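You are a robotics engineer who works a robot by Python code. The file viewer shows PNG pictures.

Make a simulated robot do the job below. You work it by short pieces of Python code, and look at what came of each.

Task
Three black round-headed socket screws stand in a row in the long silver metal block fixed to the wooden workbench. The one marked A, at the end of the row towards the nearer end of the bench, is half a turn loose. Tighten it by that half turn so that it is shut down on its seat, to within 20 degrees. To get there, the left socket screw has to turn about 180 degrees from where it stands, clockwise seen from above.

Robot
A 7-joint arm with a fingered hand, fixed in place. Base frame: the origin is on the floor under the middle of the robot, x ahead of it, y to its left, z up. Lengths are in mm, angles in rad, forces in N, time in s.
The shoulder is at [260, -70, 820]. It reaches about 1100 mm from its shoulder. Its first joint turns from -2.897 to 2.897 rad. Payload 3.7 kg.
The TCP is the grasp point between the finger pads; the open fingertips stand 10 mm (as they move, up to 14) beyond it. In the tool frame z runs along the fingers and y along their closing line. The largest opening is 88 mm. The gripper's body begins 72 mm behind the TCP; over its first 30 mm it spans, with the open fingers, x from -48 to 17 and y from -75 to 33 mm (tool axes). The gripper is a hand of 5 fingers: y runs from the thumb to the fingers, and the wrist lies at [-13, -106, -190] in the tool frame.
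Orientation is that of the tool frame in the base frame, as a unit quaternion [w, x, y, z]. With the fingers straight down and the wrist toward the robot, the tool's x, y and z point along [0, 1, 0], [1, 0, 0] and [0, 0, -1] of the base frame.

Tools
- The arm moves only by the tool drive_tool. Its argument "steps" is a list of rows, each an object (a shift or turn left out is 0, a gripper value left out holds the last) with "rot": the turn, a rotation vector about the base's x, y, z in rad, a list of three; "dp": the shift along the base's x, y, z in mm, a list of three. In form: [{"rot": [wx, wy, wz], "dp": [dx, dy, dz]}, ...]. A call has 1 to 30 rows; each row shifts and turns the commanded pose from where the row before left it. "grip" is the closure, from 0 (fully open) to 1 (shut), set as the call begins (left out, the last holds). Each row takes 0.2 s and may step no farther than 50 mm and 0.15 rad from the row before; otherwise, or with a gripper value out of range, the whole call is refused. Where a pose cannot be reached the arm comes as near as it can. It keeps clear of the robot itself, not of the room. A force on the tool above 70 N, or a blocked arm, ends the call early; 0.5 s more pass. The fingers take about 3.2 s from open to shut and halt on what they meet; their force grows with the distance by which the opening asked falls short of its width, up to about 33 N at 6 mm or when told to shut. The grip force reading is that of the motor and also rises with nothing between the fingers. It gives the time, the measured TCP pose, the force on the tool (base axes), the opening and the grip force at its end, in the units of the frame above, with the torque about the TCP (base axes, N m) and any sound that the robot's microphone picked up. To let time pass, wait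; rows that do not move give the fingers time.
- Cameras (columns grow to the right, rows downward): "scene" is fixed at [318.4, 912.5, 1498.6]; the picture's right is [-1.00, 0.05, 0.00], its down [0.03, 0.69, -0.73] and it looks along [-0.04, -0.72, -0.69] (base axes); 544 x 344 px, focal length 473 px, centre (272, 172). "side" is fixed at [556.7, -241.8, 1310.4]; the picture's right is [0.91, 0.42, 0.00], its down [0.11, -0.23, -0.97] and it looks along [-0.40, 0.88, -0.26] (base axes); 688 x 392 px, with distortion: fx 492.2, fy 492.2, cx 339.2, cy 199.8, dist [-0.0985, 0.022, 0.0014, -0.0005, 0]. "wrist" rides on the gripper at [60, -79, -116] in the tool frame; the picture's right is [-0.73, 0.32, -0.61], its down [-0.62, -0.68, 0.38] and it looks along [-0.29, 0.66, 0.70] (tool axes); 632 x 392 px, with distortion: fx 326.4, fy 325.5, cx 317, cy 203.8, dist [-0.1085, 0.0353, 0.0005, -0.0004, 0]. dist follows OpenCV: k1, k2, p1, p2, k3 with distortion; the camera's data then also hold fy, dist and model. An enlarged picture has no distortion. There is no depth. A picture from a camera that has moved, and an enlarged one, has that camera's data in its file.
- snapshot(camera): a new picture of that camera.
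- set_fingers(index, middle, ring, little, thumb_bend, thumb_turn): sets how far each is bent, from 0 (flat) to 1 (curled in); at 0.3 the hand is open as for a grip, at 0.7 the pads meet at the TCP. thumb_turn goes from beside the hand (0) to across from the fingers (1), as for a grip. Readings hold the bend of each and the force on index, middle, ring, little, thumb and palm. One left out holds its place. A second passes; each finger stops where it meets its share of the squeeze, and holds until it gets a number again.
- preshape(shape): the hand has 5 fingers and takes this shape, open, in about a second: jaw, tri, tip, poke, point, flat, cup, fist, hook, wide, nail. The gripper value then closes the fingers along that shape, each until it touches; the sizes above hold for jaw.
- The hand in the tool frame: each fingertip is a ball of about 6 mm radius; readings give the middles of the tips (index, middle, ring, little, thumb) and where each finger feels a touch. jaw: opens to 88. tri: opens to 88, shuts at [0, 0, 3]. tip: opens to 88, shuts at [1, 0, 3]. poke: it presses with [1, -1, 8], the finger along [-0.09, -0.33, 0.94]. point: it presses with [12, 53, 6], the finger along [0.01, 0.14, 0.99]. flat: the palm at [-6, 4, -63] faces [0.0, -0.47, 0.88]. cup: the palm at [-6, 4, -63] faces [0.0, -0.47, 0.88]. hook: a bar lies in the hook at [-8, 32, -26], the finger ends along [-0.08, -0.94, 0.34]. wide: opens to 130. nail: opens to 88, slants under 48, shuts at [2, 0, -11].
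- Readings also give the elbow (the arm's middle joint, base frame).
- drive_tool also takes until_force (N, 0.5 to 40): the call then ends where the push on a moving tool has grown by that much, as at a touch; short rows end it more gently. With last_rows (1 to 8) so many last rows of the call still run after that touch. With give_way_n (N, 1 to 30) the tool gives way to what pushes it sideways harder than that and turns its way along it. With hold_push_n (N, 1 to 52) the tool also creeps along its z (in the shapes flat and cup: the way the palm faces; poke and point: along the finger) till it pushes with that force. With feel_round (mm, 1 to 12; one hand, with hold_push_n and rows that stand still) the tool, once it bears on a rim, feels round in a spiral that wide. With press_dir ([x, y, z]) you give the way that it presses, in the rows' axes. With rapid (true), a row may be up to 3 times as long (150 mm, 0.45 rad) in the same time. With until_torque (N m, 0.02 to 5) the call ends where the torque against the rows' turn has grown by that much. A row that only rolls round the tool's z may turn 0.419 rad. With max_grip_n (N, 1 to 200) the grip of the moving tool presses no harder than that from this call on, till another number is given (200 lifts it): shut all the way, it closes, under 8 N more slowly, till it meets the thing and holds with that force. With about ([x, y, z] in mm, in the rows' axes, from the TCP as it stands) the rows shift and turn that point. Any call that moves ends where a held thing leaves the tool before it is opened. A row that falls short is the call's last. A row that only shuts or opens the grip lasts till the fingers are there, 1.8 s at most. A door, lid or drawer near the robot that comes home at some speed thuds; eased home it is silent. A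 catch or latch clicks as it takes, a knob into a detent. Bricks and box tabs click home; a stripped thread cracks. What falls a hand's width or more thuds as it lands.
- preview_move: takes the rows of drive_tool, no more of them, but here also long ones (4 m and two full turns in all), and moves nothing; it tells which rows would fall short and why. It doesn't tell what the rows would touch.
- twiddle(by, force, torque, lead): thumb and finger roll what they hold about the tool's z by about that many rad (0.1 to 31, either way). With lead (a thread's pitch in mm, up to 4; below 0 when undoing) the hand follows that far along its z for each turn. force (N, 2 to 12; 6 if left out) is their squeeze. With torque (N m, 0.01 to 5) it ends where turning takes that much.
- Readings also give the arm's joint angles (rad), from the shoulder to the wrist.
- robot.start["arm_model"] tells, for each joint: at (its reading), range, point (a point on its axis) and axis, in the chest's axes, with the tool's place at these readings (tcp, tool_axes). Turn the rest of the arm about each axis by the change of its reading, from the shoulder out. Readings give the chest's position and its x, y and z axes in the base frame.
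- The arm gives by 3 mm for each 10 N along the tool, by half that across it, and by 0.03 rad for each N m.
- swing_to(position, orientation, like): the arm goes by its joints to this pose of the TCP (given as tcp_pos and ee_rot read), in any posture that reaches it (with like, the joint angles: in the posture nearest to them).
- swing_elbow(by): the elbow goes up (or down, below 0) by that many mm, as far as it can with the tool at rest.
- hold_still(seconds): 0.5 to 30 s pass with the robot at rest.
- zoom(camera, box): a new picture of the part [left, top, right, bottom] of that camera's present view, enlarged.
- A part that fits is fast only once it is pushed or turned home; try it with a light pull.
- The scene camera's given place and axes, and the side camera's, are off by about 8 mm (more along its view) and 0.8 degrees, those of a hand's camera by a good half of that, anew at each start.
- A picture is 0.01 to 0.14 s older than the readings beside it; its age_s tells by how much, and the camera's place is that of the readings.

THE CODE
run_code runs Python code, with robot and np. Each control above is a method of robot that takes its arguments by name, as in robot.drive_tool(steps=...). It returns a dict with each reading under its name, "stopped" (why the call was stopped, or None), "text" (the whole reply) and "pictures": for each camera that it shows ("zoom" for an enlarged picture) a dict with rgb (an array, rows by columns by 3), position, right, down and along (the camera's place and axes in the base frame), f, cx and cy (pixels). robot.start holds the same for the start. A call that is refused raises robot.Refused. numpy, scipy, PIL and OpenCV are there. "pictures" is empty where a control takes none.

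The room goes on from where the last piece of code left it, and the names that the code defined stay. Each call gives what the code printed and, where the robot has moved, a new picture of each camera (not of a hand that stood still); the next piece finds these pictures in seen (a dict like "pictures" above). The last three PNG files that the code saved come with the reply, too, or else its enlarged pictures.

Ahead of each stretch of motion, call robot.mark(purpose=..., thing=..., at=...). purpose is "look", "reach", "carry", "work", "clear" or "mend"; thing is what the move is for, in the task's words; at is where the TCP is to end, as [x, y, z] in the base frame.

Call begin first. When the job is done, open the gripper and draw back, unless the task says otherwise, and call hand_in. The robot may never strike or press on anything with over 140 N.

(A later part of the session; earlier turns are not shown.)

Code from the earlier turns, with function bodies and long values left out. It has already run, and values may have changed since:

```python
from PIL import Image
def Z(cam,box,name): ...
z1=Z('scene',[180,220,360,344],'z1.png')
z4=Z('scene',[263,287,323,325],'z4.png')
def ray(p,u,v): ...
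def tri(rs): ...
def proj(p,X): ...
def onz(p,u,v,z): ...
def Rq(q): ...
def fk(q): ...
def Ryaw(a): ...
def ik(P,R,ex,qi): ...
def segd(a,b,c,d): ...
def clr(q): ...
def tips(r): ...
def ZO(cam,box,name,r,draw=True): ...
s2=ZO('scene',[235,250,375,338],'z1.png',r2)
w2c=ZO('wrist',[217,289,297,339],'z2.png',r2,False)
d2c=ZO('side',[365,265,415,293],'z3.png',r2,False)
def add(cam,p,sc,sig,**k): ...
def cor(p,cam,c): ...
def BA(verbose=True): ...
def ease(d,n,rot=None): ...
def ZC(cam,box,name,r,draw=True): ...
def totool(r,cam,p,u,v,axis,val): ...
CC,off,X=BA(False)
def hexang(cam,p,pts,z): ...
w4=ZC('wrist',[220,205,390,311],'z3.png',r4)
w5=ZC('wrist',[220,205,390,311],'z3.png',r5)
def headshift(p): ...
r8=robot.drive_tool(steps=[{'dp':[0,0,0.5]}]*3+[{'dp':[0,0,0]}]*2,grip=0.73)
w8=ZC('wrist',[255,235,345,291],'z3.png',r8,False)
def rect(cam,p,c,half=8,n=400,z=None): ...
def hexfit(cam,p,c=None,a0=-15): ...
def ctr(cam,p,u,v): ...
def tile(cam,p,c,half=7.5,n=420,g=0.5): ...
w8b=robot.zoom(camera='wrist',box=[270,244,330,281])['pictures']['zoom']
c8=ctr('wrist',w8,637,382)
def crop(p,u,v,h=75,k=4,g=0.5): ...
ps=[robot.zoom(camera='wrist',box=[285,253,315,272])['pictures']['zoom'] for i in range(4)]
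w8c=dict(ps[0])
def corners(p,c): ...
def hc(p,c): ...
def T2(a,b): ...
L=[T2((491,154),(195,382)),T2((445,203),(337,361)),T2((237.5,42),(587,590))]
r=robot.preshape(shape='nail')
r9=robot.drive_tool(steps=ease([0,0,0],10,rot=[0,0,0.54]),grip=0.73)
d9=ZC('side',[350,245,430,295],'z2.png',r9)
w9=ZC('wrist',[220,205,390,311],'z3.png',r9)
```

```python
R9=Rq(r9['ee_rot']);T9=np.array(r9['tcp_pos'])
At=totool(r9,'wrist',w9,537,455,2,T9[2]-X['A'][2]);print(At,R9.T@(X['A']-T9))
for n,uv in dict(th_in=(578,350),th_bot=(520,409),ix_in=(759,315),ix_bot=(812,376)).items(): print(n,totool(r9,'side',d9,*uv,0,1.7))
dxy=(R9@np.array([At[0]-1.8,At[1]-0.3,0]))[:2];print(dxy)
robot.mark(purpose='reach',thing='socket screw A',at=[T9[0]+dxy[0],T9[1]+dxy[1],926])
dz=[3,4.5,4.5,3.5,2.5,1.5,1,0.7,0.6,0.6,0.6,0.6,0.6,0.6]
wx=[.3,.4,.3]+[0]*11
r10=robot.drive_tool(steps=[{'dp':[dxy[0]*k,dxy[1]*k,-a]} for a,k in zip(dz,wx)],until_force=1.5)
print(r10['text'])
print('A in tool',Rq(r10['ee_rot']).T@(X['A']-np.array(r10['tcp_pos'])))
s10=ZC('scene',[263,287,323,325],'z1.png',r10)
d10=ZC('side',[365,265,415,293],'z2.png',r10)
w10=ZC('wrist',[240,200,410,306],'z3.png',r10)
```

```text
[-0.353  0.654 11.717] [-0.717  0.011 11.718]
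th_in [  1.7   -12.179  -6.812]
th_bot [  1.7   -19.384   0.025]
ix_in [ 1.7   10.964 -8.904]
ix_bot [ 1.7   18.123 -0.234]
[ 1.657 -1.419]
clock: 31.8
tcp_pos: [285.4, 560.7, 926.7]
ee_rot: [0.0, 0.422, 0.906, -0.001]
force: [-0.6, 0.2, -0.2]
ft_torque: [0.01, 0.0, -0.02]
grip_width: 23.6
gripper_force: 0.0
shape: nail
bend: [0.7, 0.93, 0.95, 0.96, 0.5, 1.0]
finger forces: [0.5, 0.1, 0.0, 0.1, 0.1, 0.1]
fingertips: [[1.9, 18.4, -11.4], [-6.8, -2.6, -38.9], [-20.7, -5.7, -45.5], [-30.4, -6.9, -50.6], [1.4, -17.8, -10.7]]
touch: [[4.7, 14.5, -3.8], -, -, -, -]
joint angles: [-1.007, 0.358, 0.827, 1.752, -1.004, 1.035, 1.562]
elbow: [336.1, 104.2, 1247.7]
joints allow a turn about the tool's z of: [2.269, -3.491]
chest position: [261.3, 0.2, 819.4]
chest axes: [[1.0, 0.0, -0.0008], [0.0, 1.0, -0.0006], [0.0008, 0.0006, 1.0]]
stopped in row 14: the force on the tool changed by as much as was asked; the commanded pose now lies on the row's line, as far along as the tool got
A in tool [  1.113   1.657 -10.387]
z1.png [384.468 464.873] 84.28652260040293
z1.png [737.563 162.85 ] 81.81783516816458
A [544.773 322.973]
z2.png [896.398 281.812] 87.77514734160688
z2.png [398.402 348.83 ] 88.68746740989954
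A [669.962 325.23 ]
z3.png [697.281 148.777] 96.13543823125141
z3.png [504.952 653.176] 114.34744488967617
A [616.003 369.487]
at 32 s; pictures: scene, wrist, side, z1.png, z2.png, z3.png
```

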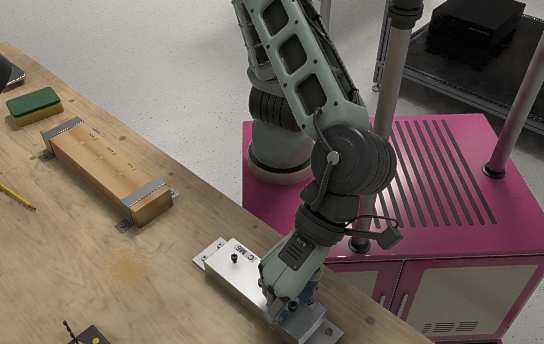

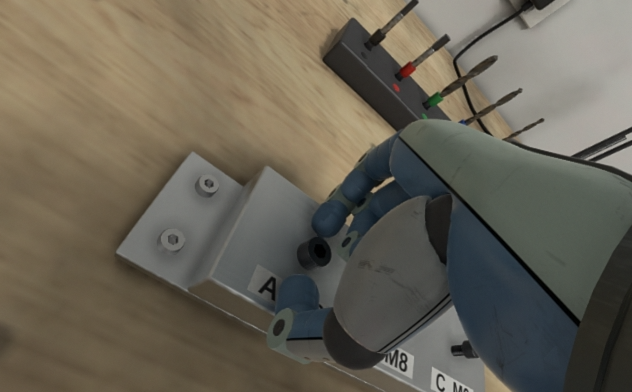

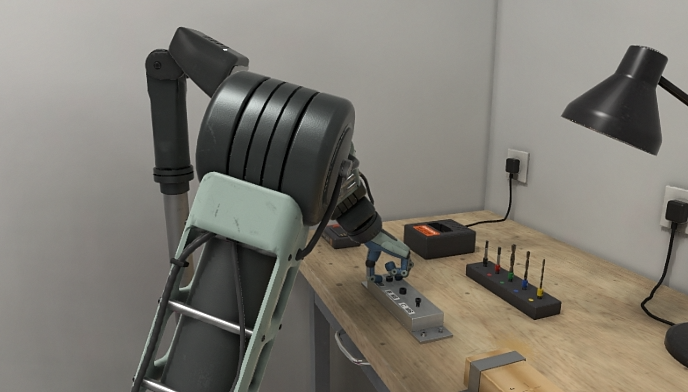

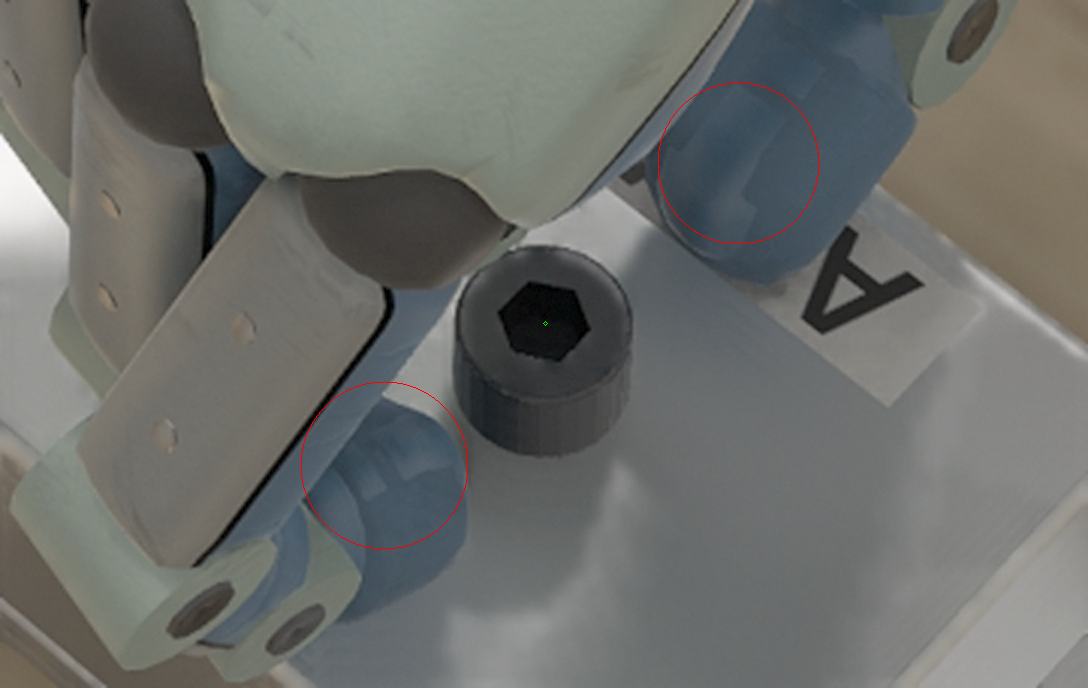

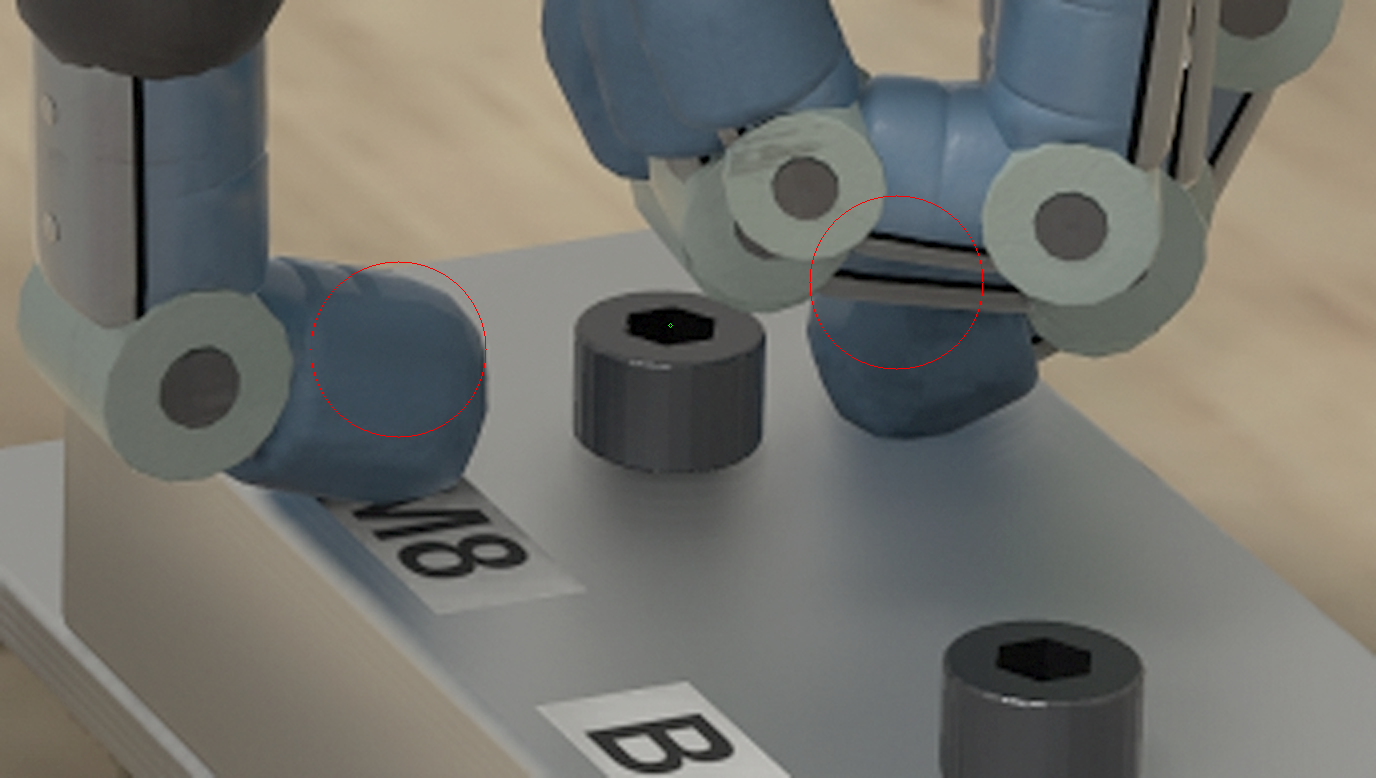

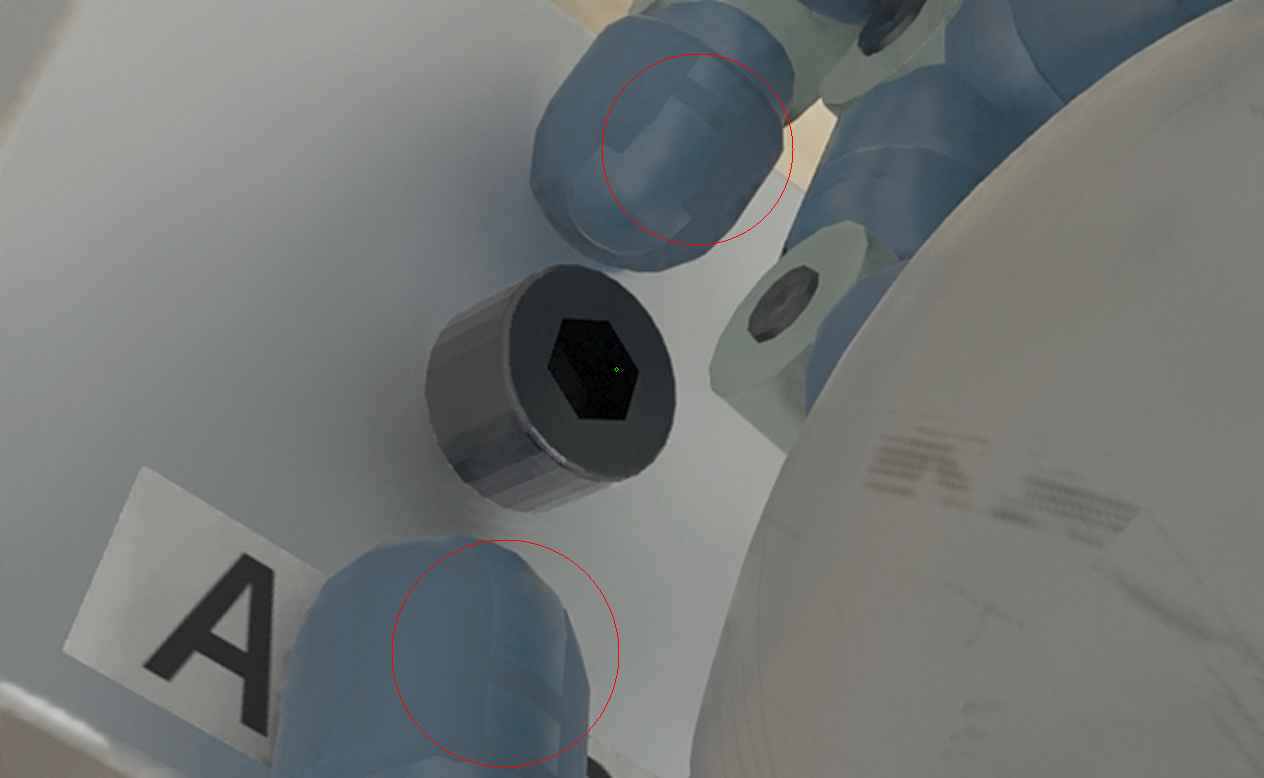

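```python
for zz in (-11.4,-10.4,-9.4): print(totool(r10,'wrist',w10,593,369,2,zz))
robot.mark(purpose='work',thing='socket screw A',at=r10['tcp_pos'])
r11=robot.drive_tool(steps=[{'dp':[0,0,0]}]*6,grip=1.0,max_grip_n=18)
print(r11['text'])
s11=ZC('scene',[263,287,323,325],'z1.png',r11,False)
d11=ZC('side',[365,265,415,293],'z2.png',r11,False)
w11=ZC('wrist',[265,220,365,282],'z3.png',r11,False)
```

```text
[  3.08   -0.155 -11.4  ]
[  2.547   0.61  -10.4  ]
[ 2.015  1.375 -9.4  ]
clock: 34.5
tcp_pos: [285.6, 560.8, 926.6]
ee_rot: [0.0, 0.422, 0.907, -0.001]
force: [0.7, 0.4, 0.4]
mean force: [0.42, 0.48, 0.52]
ft_torque: [0.02, -0.01, 0.01]
grip_width: 10.3
gripper_force: 17.9
shape: nail
bend: [0.73, 1.0, 1.0, 1.0, 0.5, 1.0]
finger forces: [14.5, 0.1, 0.0, 0.0, 13.9, 0.0]
fingertips: [[2.8, 12.6, -11.3], [-7.1, -1.6, -48.5], [-21.0, -5.9, -53.8], [-31.5, -5.4, -57.5], [1.9, -9.1, -11.8]]
touch: [[-0.1, 8.5, -6.6], -, -, -, [1.8, -5.0, -7.0]]
joint angles: [-1.007, 0.36, 0.827, 1.752, -1.004, 1.033, 1.56]
elbow: [336.1, 104.2, 1247.7]
joints allow a turn about the tool's z of: [2.269, -3.491]
chest position: [261.3, 0.2, 819.4]
chest axes: [[1.0, 0.0, -0.0008], [0.0, 1.0, -0.0006], [0.0008, 0.0006, 1.0]]
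at 34 s; pictures: scene, wrist, side, z1.png, z2.png, z3.png
```

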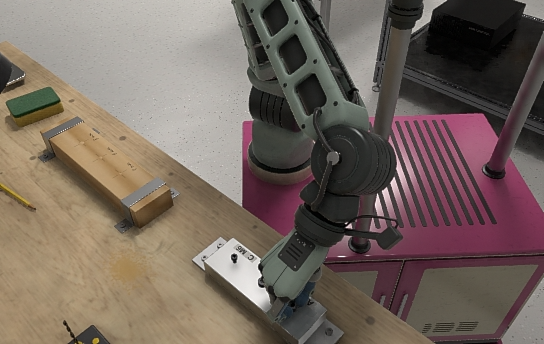

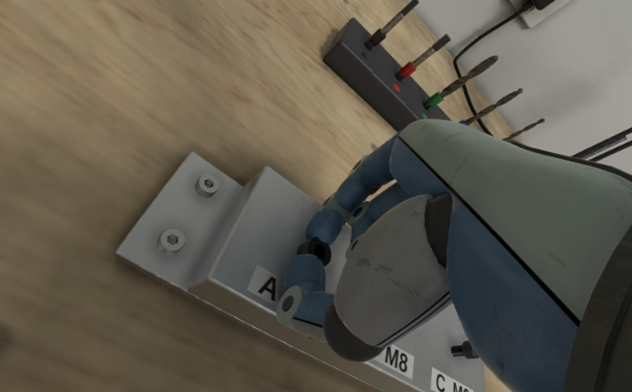

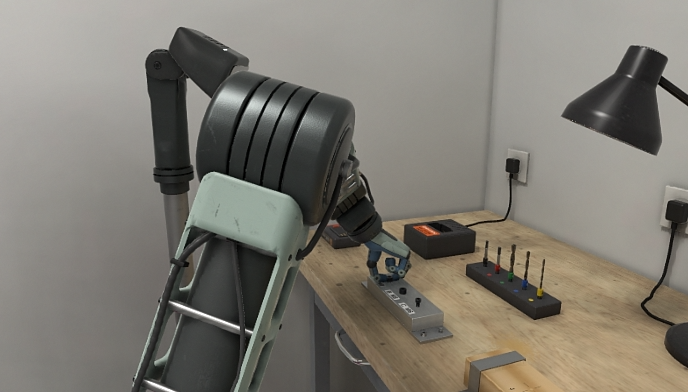

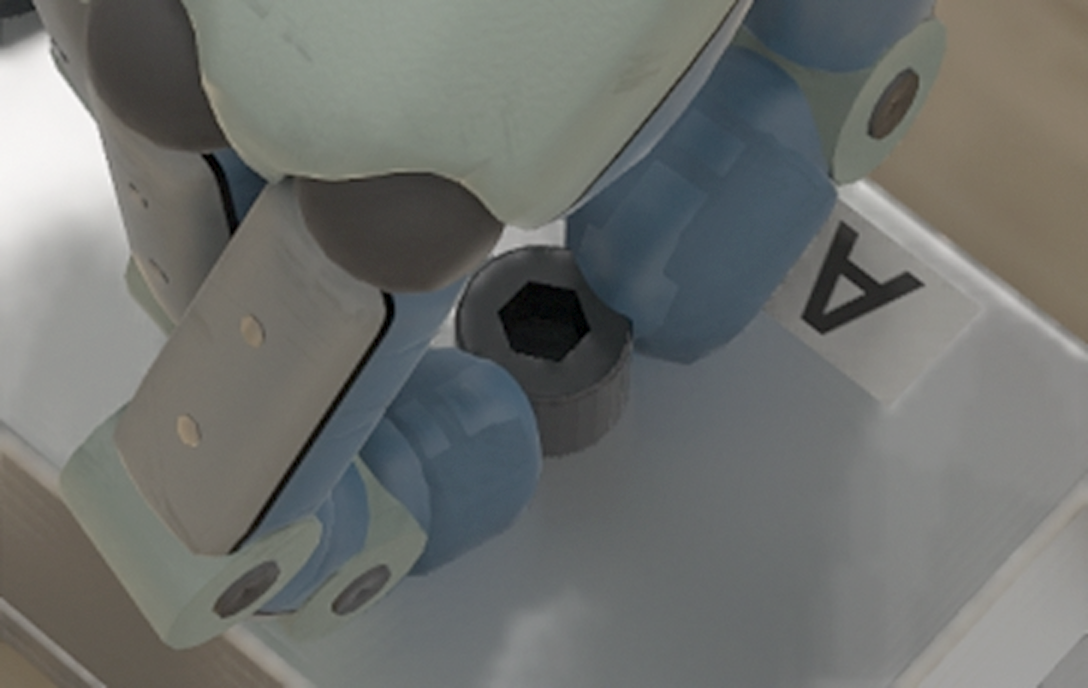

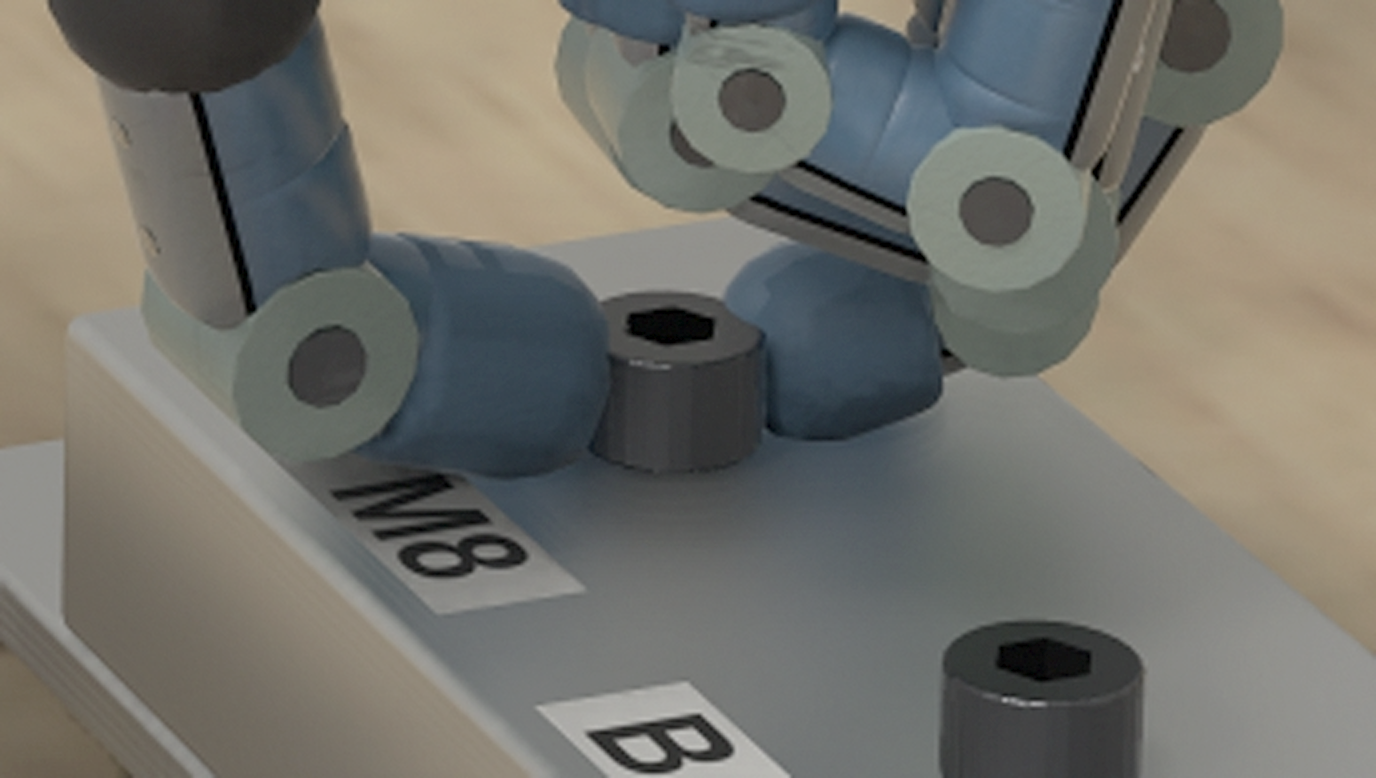

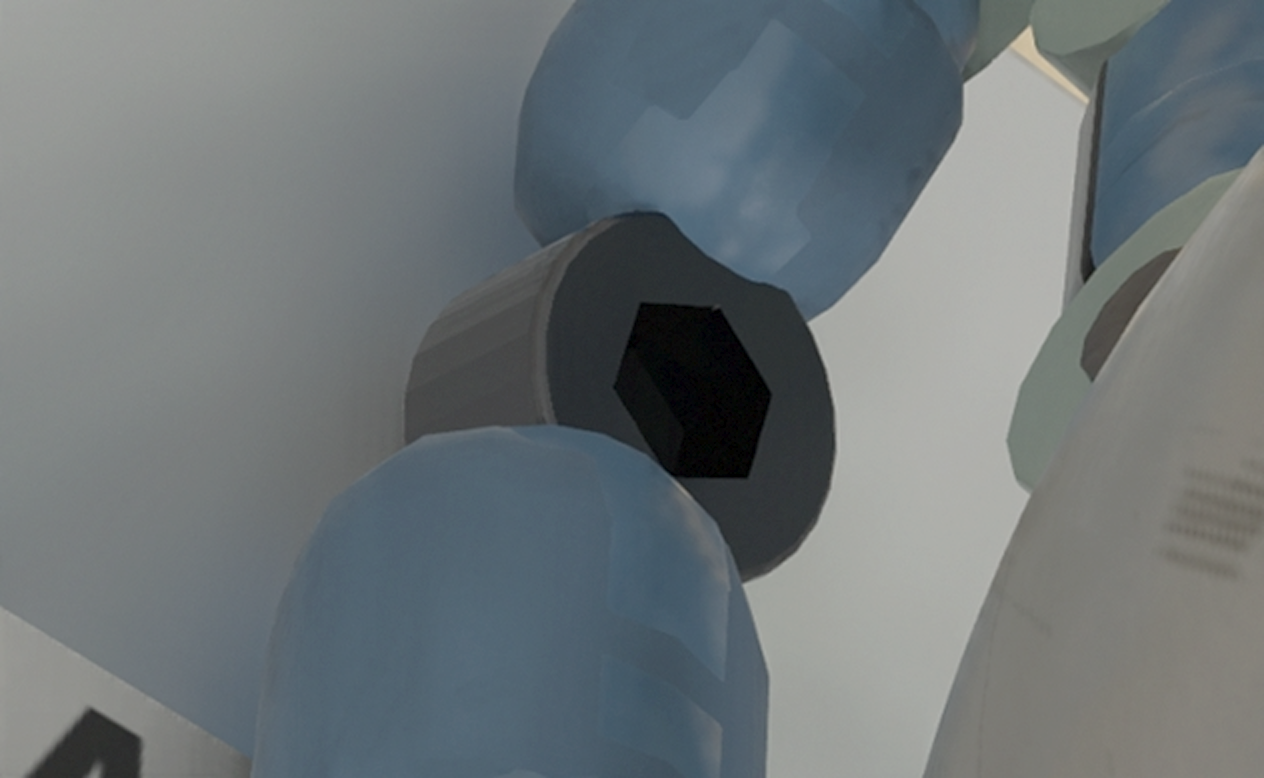

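```python
def state(r,a0=-15):
    R=Rq(r['ee_rot']);yw=np.arctan2(R[1,1],R[0,1])
    p=robot.zoom(camera='scene',box=[263,287,323,325])['pictures']['zoom']
    F=np.array(r.get('mean force',r['force']))
    print('yaw %.3f'%yw,'tcp',r['tcp_pos'],'Ftool',R.T@F,'T',r['ft_torque'],'w',r['grip_width'],'ff',r['finger forces'][0],r['finger forces'][4],r['stopped'])
    print('   tips',r['fingertips'][0],r['fingertips'][4],'touch',r.get('touch'),'hex',hexfit('scene',p,a0=a0))
def turn(r,angs,c=(1.8,1.4,-7),still=2,**k):
    return robot.drive_tool(steps=[{'rot':[0,0,-a]} for a in angs]+[{'dp':[0,0,0]}]*still,about=(Rq(r['ee_rot'])@np.array(c)).tolist(),**k)
state(r11)
r12=turn(r11,(0.04,0.06,0.06,0.04));state(r12)
s12=ZC('scene',[263,287,323,325],'z1.png',r12,False)
d12=ZC('side',[365,265,415,293],'z2.png',r12,False)
w12=ZC('wrist',[265,220,365,282],'z3.png',r12,False)
```

```text
yaw 0.700 tcp [285.6, 560.8, 926.6] Ftool [ 0.096  0.629 -0.521] T [0.02, -0.01, 0.01] w 10.3 ff 14.5 13.9 None
   tips [2.8, 12.6, -11.3] [1.9, -9.1, -11.8] touch [[-0.1, 8.5, -6.6], None, None, None, [1.8, -5.0, -7.0]] hex [  0.034  -0.134 -15.497   2.981   0.053]
yaw 0.503 tcp [285.1, 560.9, 926.8] Ftool [1.427 1.721 0.03 ] T [0.01, 0.03, 0.05] w 9.7 ff 14.7 14.5 None
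   tips [3.2, 13.0, -10.9] [1.9, -9.1, -11.8] touch [[-0.5, 7.7, -5.9], None, None, None, [0.9, -5.0, -6.8]] hex [  0.036  -0.117 -23.259   2.977   0.053]
at 36 s; pictures: scene, wrist, side, z1.png, z2.png, z3.png
```

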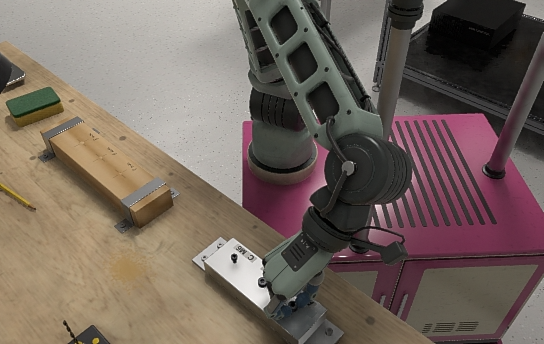

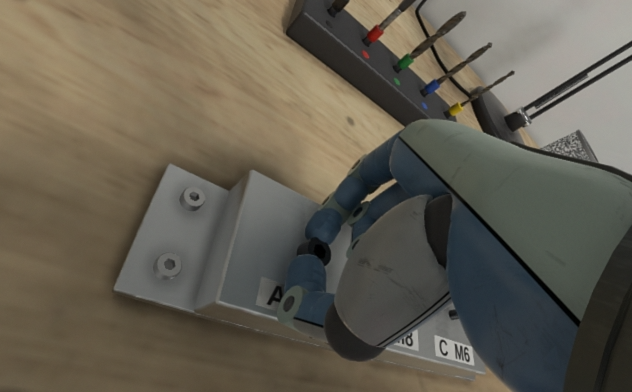

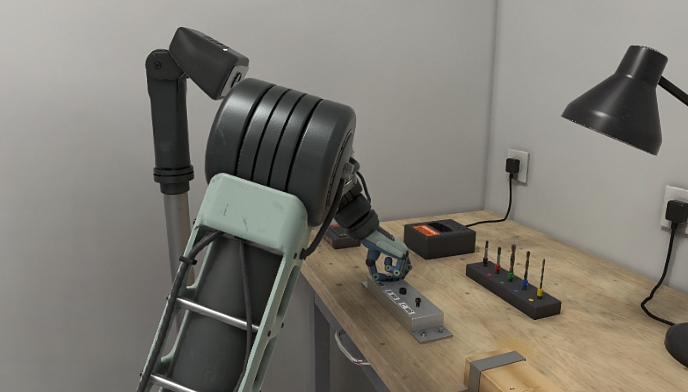

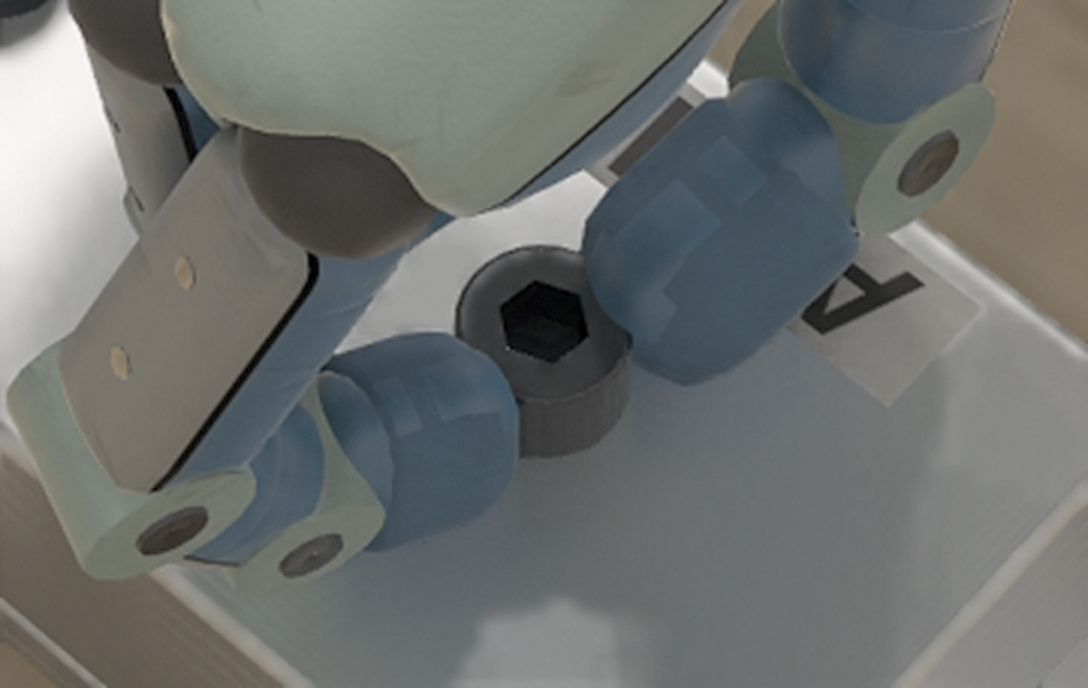

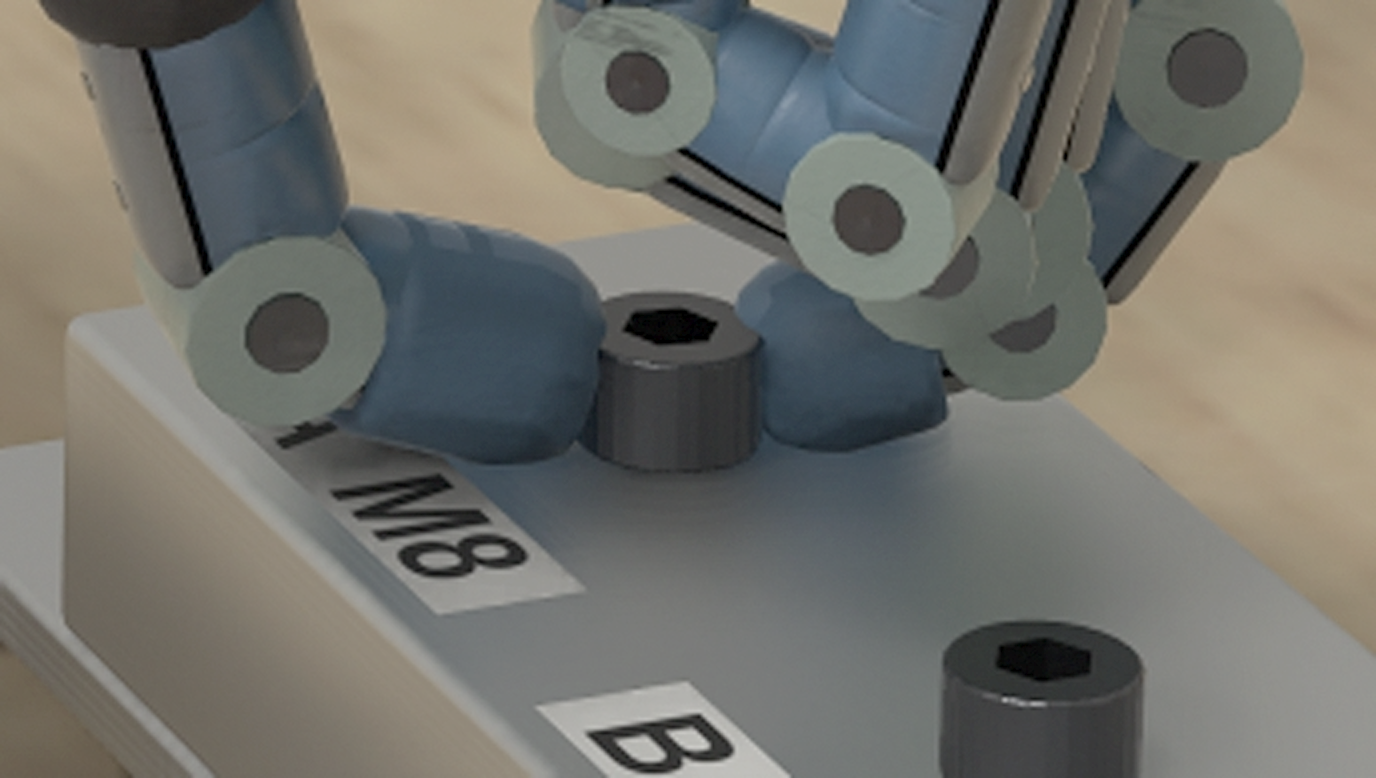

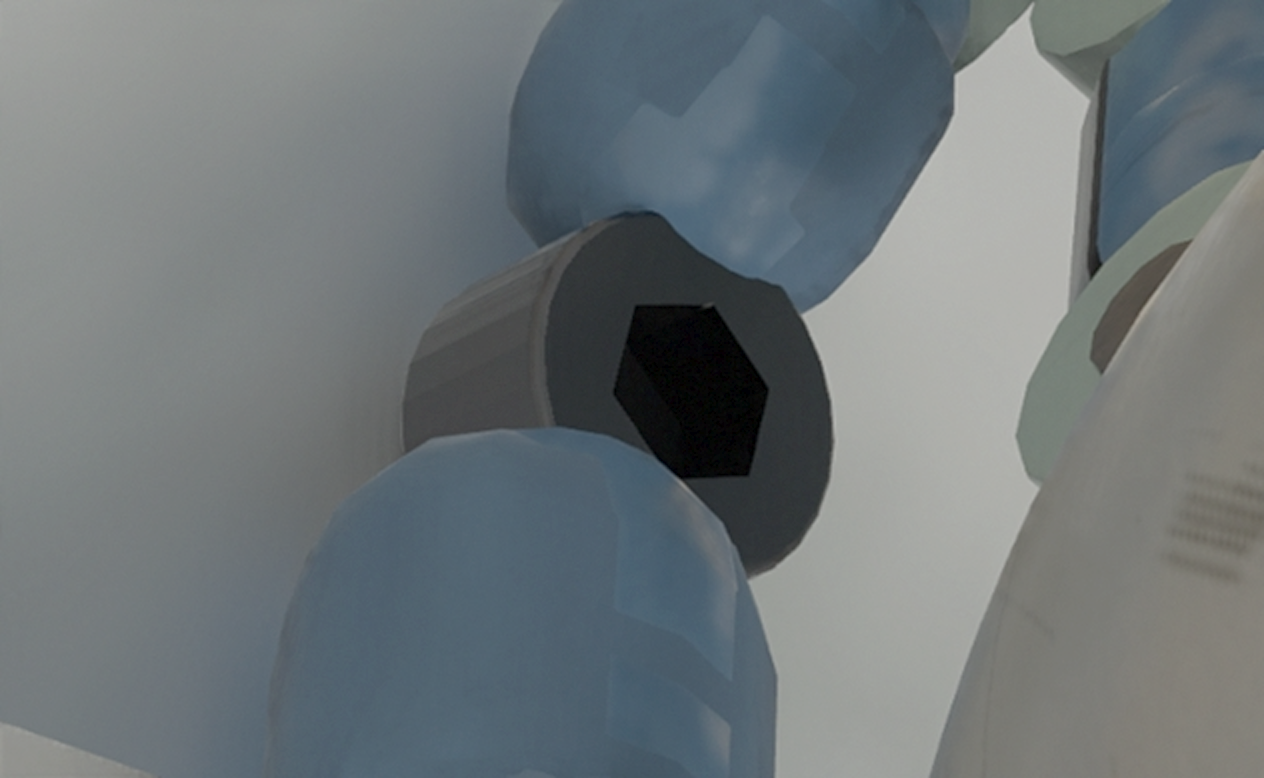

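```python
print(r12['elbow'],r12['joint angles'],clr(r12['joint angles']))
r13=turn(r12,(0.05,0.1,0.12,0.12,0.12,0.12,0.08,0.04),until_torque=0.25);state(r13,-64)
print(r13['elbow'],r13['joint angles'],clr(r13['joint angles']),r13.get("joints allow a turn about the tool's z of"))
s13=ZC('scene',[250,275,330,325],'z1.png',r13,False)
d13=ZC('side',[365,265,415,293],'z2.png',r13,False)
w13=ZC('wrist',[265,220,365,282],'z3.png',r13,False)
```

```text
[330.8, 126.2, 1239.6] [-1.082, 0.387, 0.78, 1.702, -0.993, 1.178, 1.716] [195, 108]
yaw -0.247 tcp [284.6, 561.6, 926.2] Ftool [ 1.325  1.385 -0.761] T [-0.01, -0.02, 0.03] w 9.6 ff 15.6 14.6 None
   tips [3.2, 13.0, -10.9] [1.9, -9.1, -11.8] touch [[1.3, 8.3, -5.7], None, None, None, [0.6, -5.3, -6.7]] hex [  0.061  -0.006 -62.367   2.995   0.055]
[313.2, 191.4, 1208.1] [-1.285, 0.529, 0.618, 1.452, -0.826, 1.656, 2.241] [202, 124] [1.222, -4.538]
at 38 s; pictures: scene, wrist, side, z1.png, z2.png, z3.png
```

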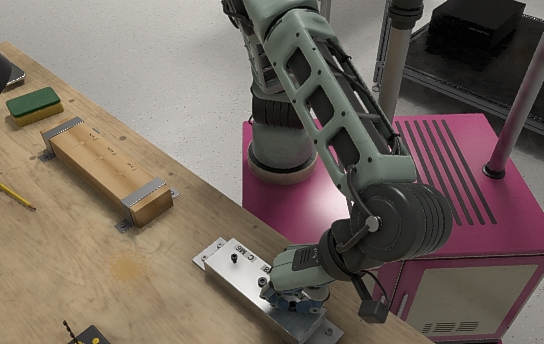

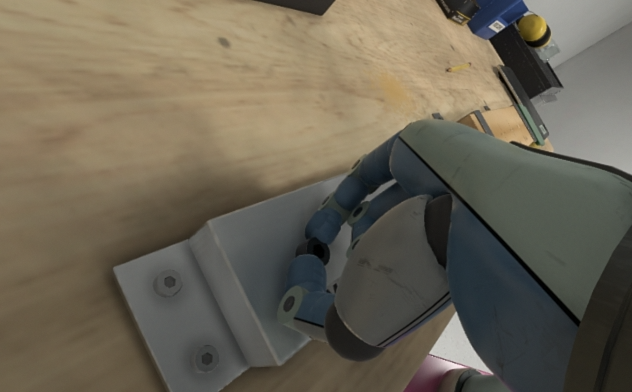

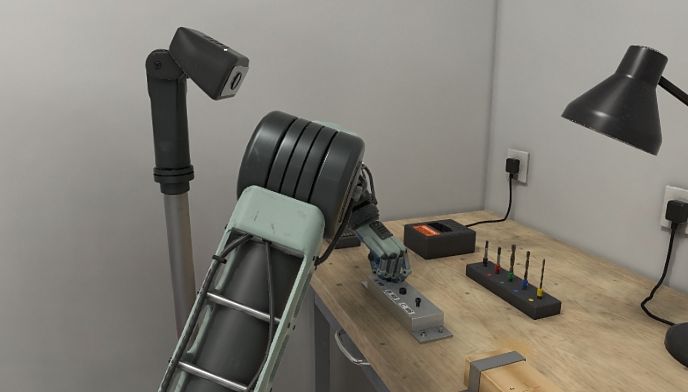

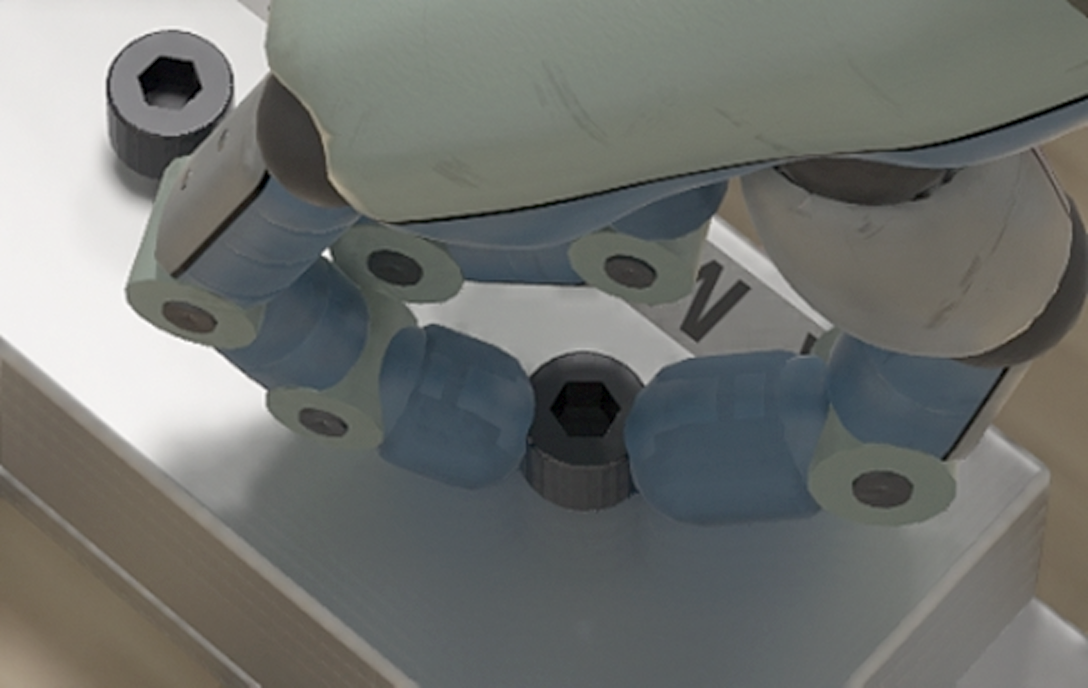

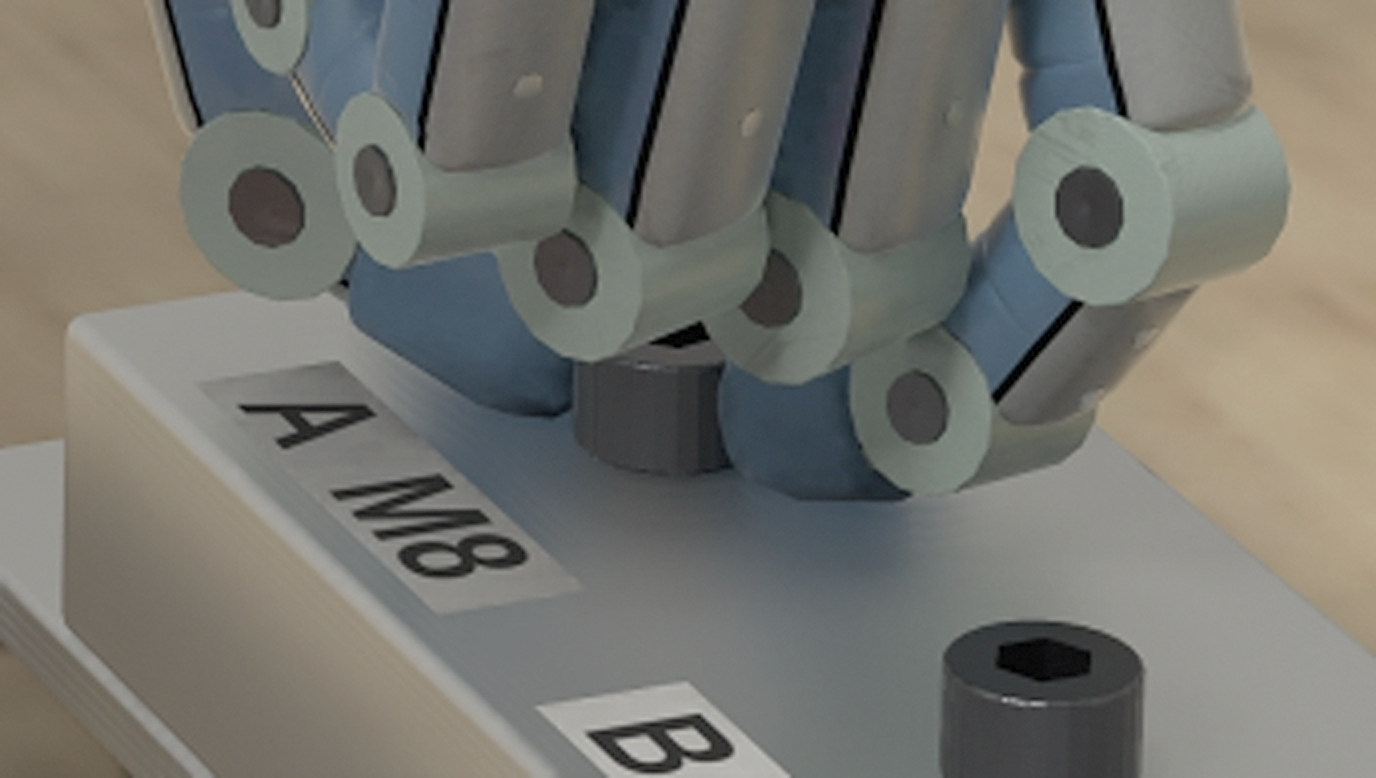

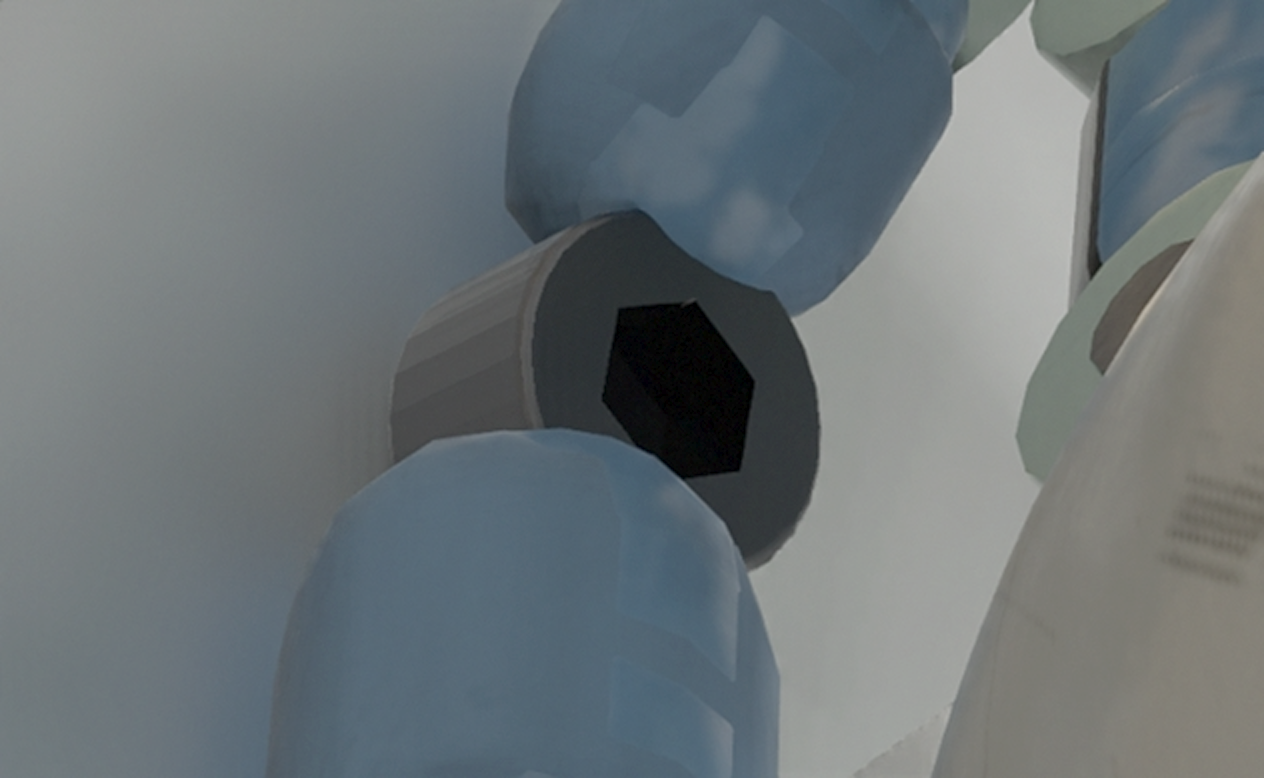

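```python
angs=(0.05,0.1,0.12,0.13,0.13,0.13,0.12,0.08,0.04)
print(robot.preview_move(steps=[{'rot':[0,0,-a]} for a in angs])['text'])
r14=turn(r13,angs,c=(2.2,1.4,-7),until_torque=0.25);state(r14,-109)
print(r14['elbow'],r14['joint angles'],clr(r14['joint angles']),r14.get("joints allow a turn about the tool's z of"))
s14=ZC('scene',[250,275,330,325],'z1.png',r14,False)
d14=ZC('side',[365,265,415,293],'z2.png',r14,False)
w14=ZC('wrist',[265,220,365,282],'z3.png',r14,False)
```

```text
every row is in reach
fingertips at the last pose, as now bent (base frame): [[292.0, 552.0, 937.0], [277.0, 561.0, 975.0], [263.0, 558.0, 981.0], [254.0, 554.0, 985.0], [283.0, 571.0, 938.0]]
yaw -1.150 tcp [283.7, 562.8, 926.4] Ftool [-0.063  4.935  0.026] T [-0.03, -0.01, 0.04] w 9.4 ff 18.0 12.5 None
   tips [2.0, 11.9, -11.4] [1.9, -9.1, -11.8] touch [[1.9, 8.2, -5.9], None, None, None, [2.1, -4.4, -8.6]] hex [  0.597  -0.308 -98.207  -7.425   1.044]
[262.8, 240.4, 1168.8] [-1.532, 0.644, 0.147, 1.155, -0.297, 1.963, 2.801] [178, 136] [0.349, -5.411]
at 40 s; pictures: scene, wrist, side, z1.png, z2.png, z3.png
```

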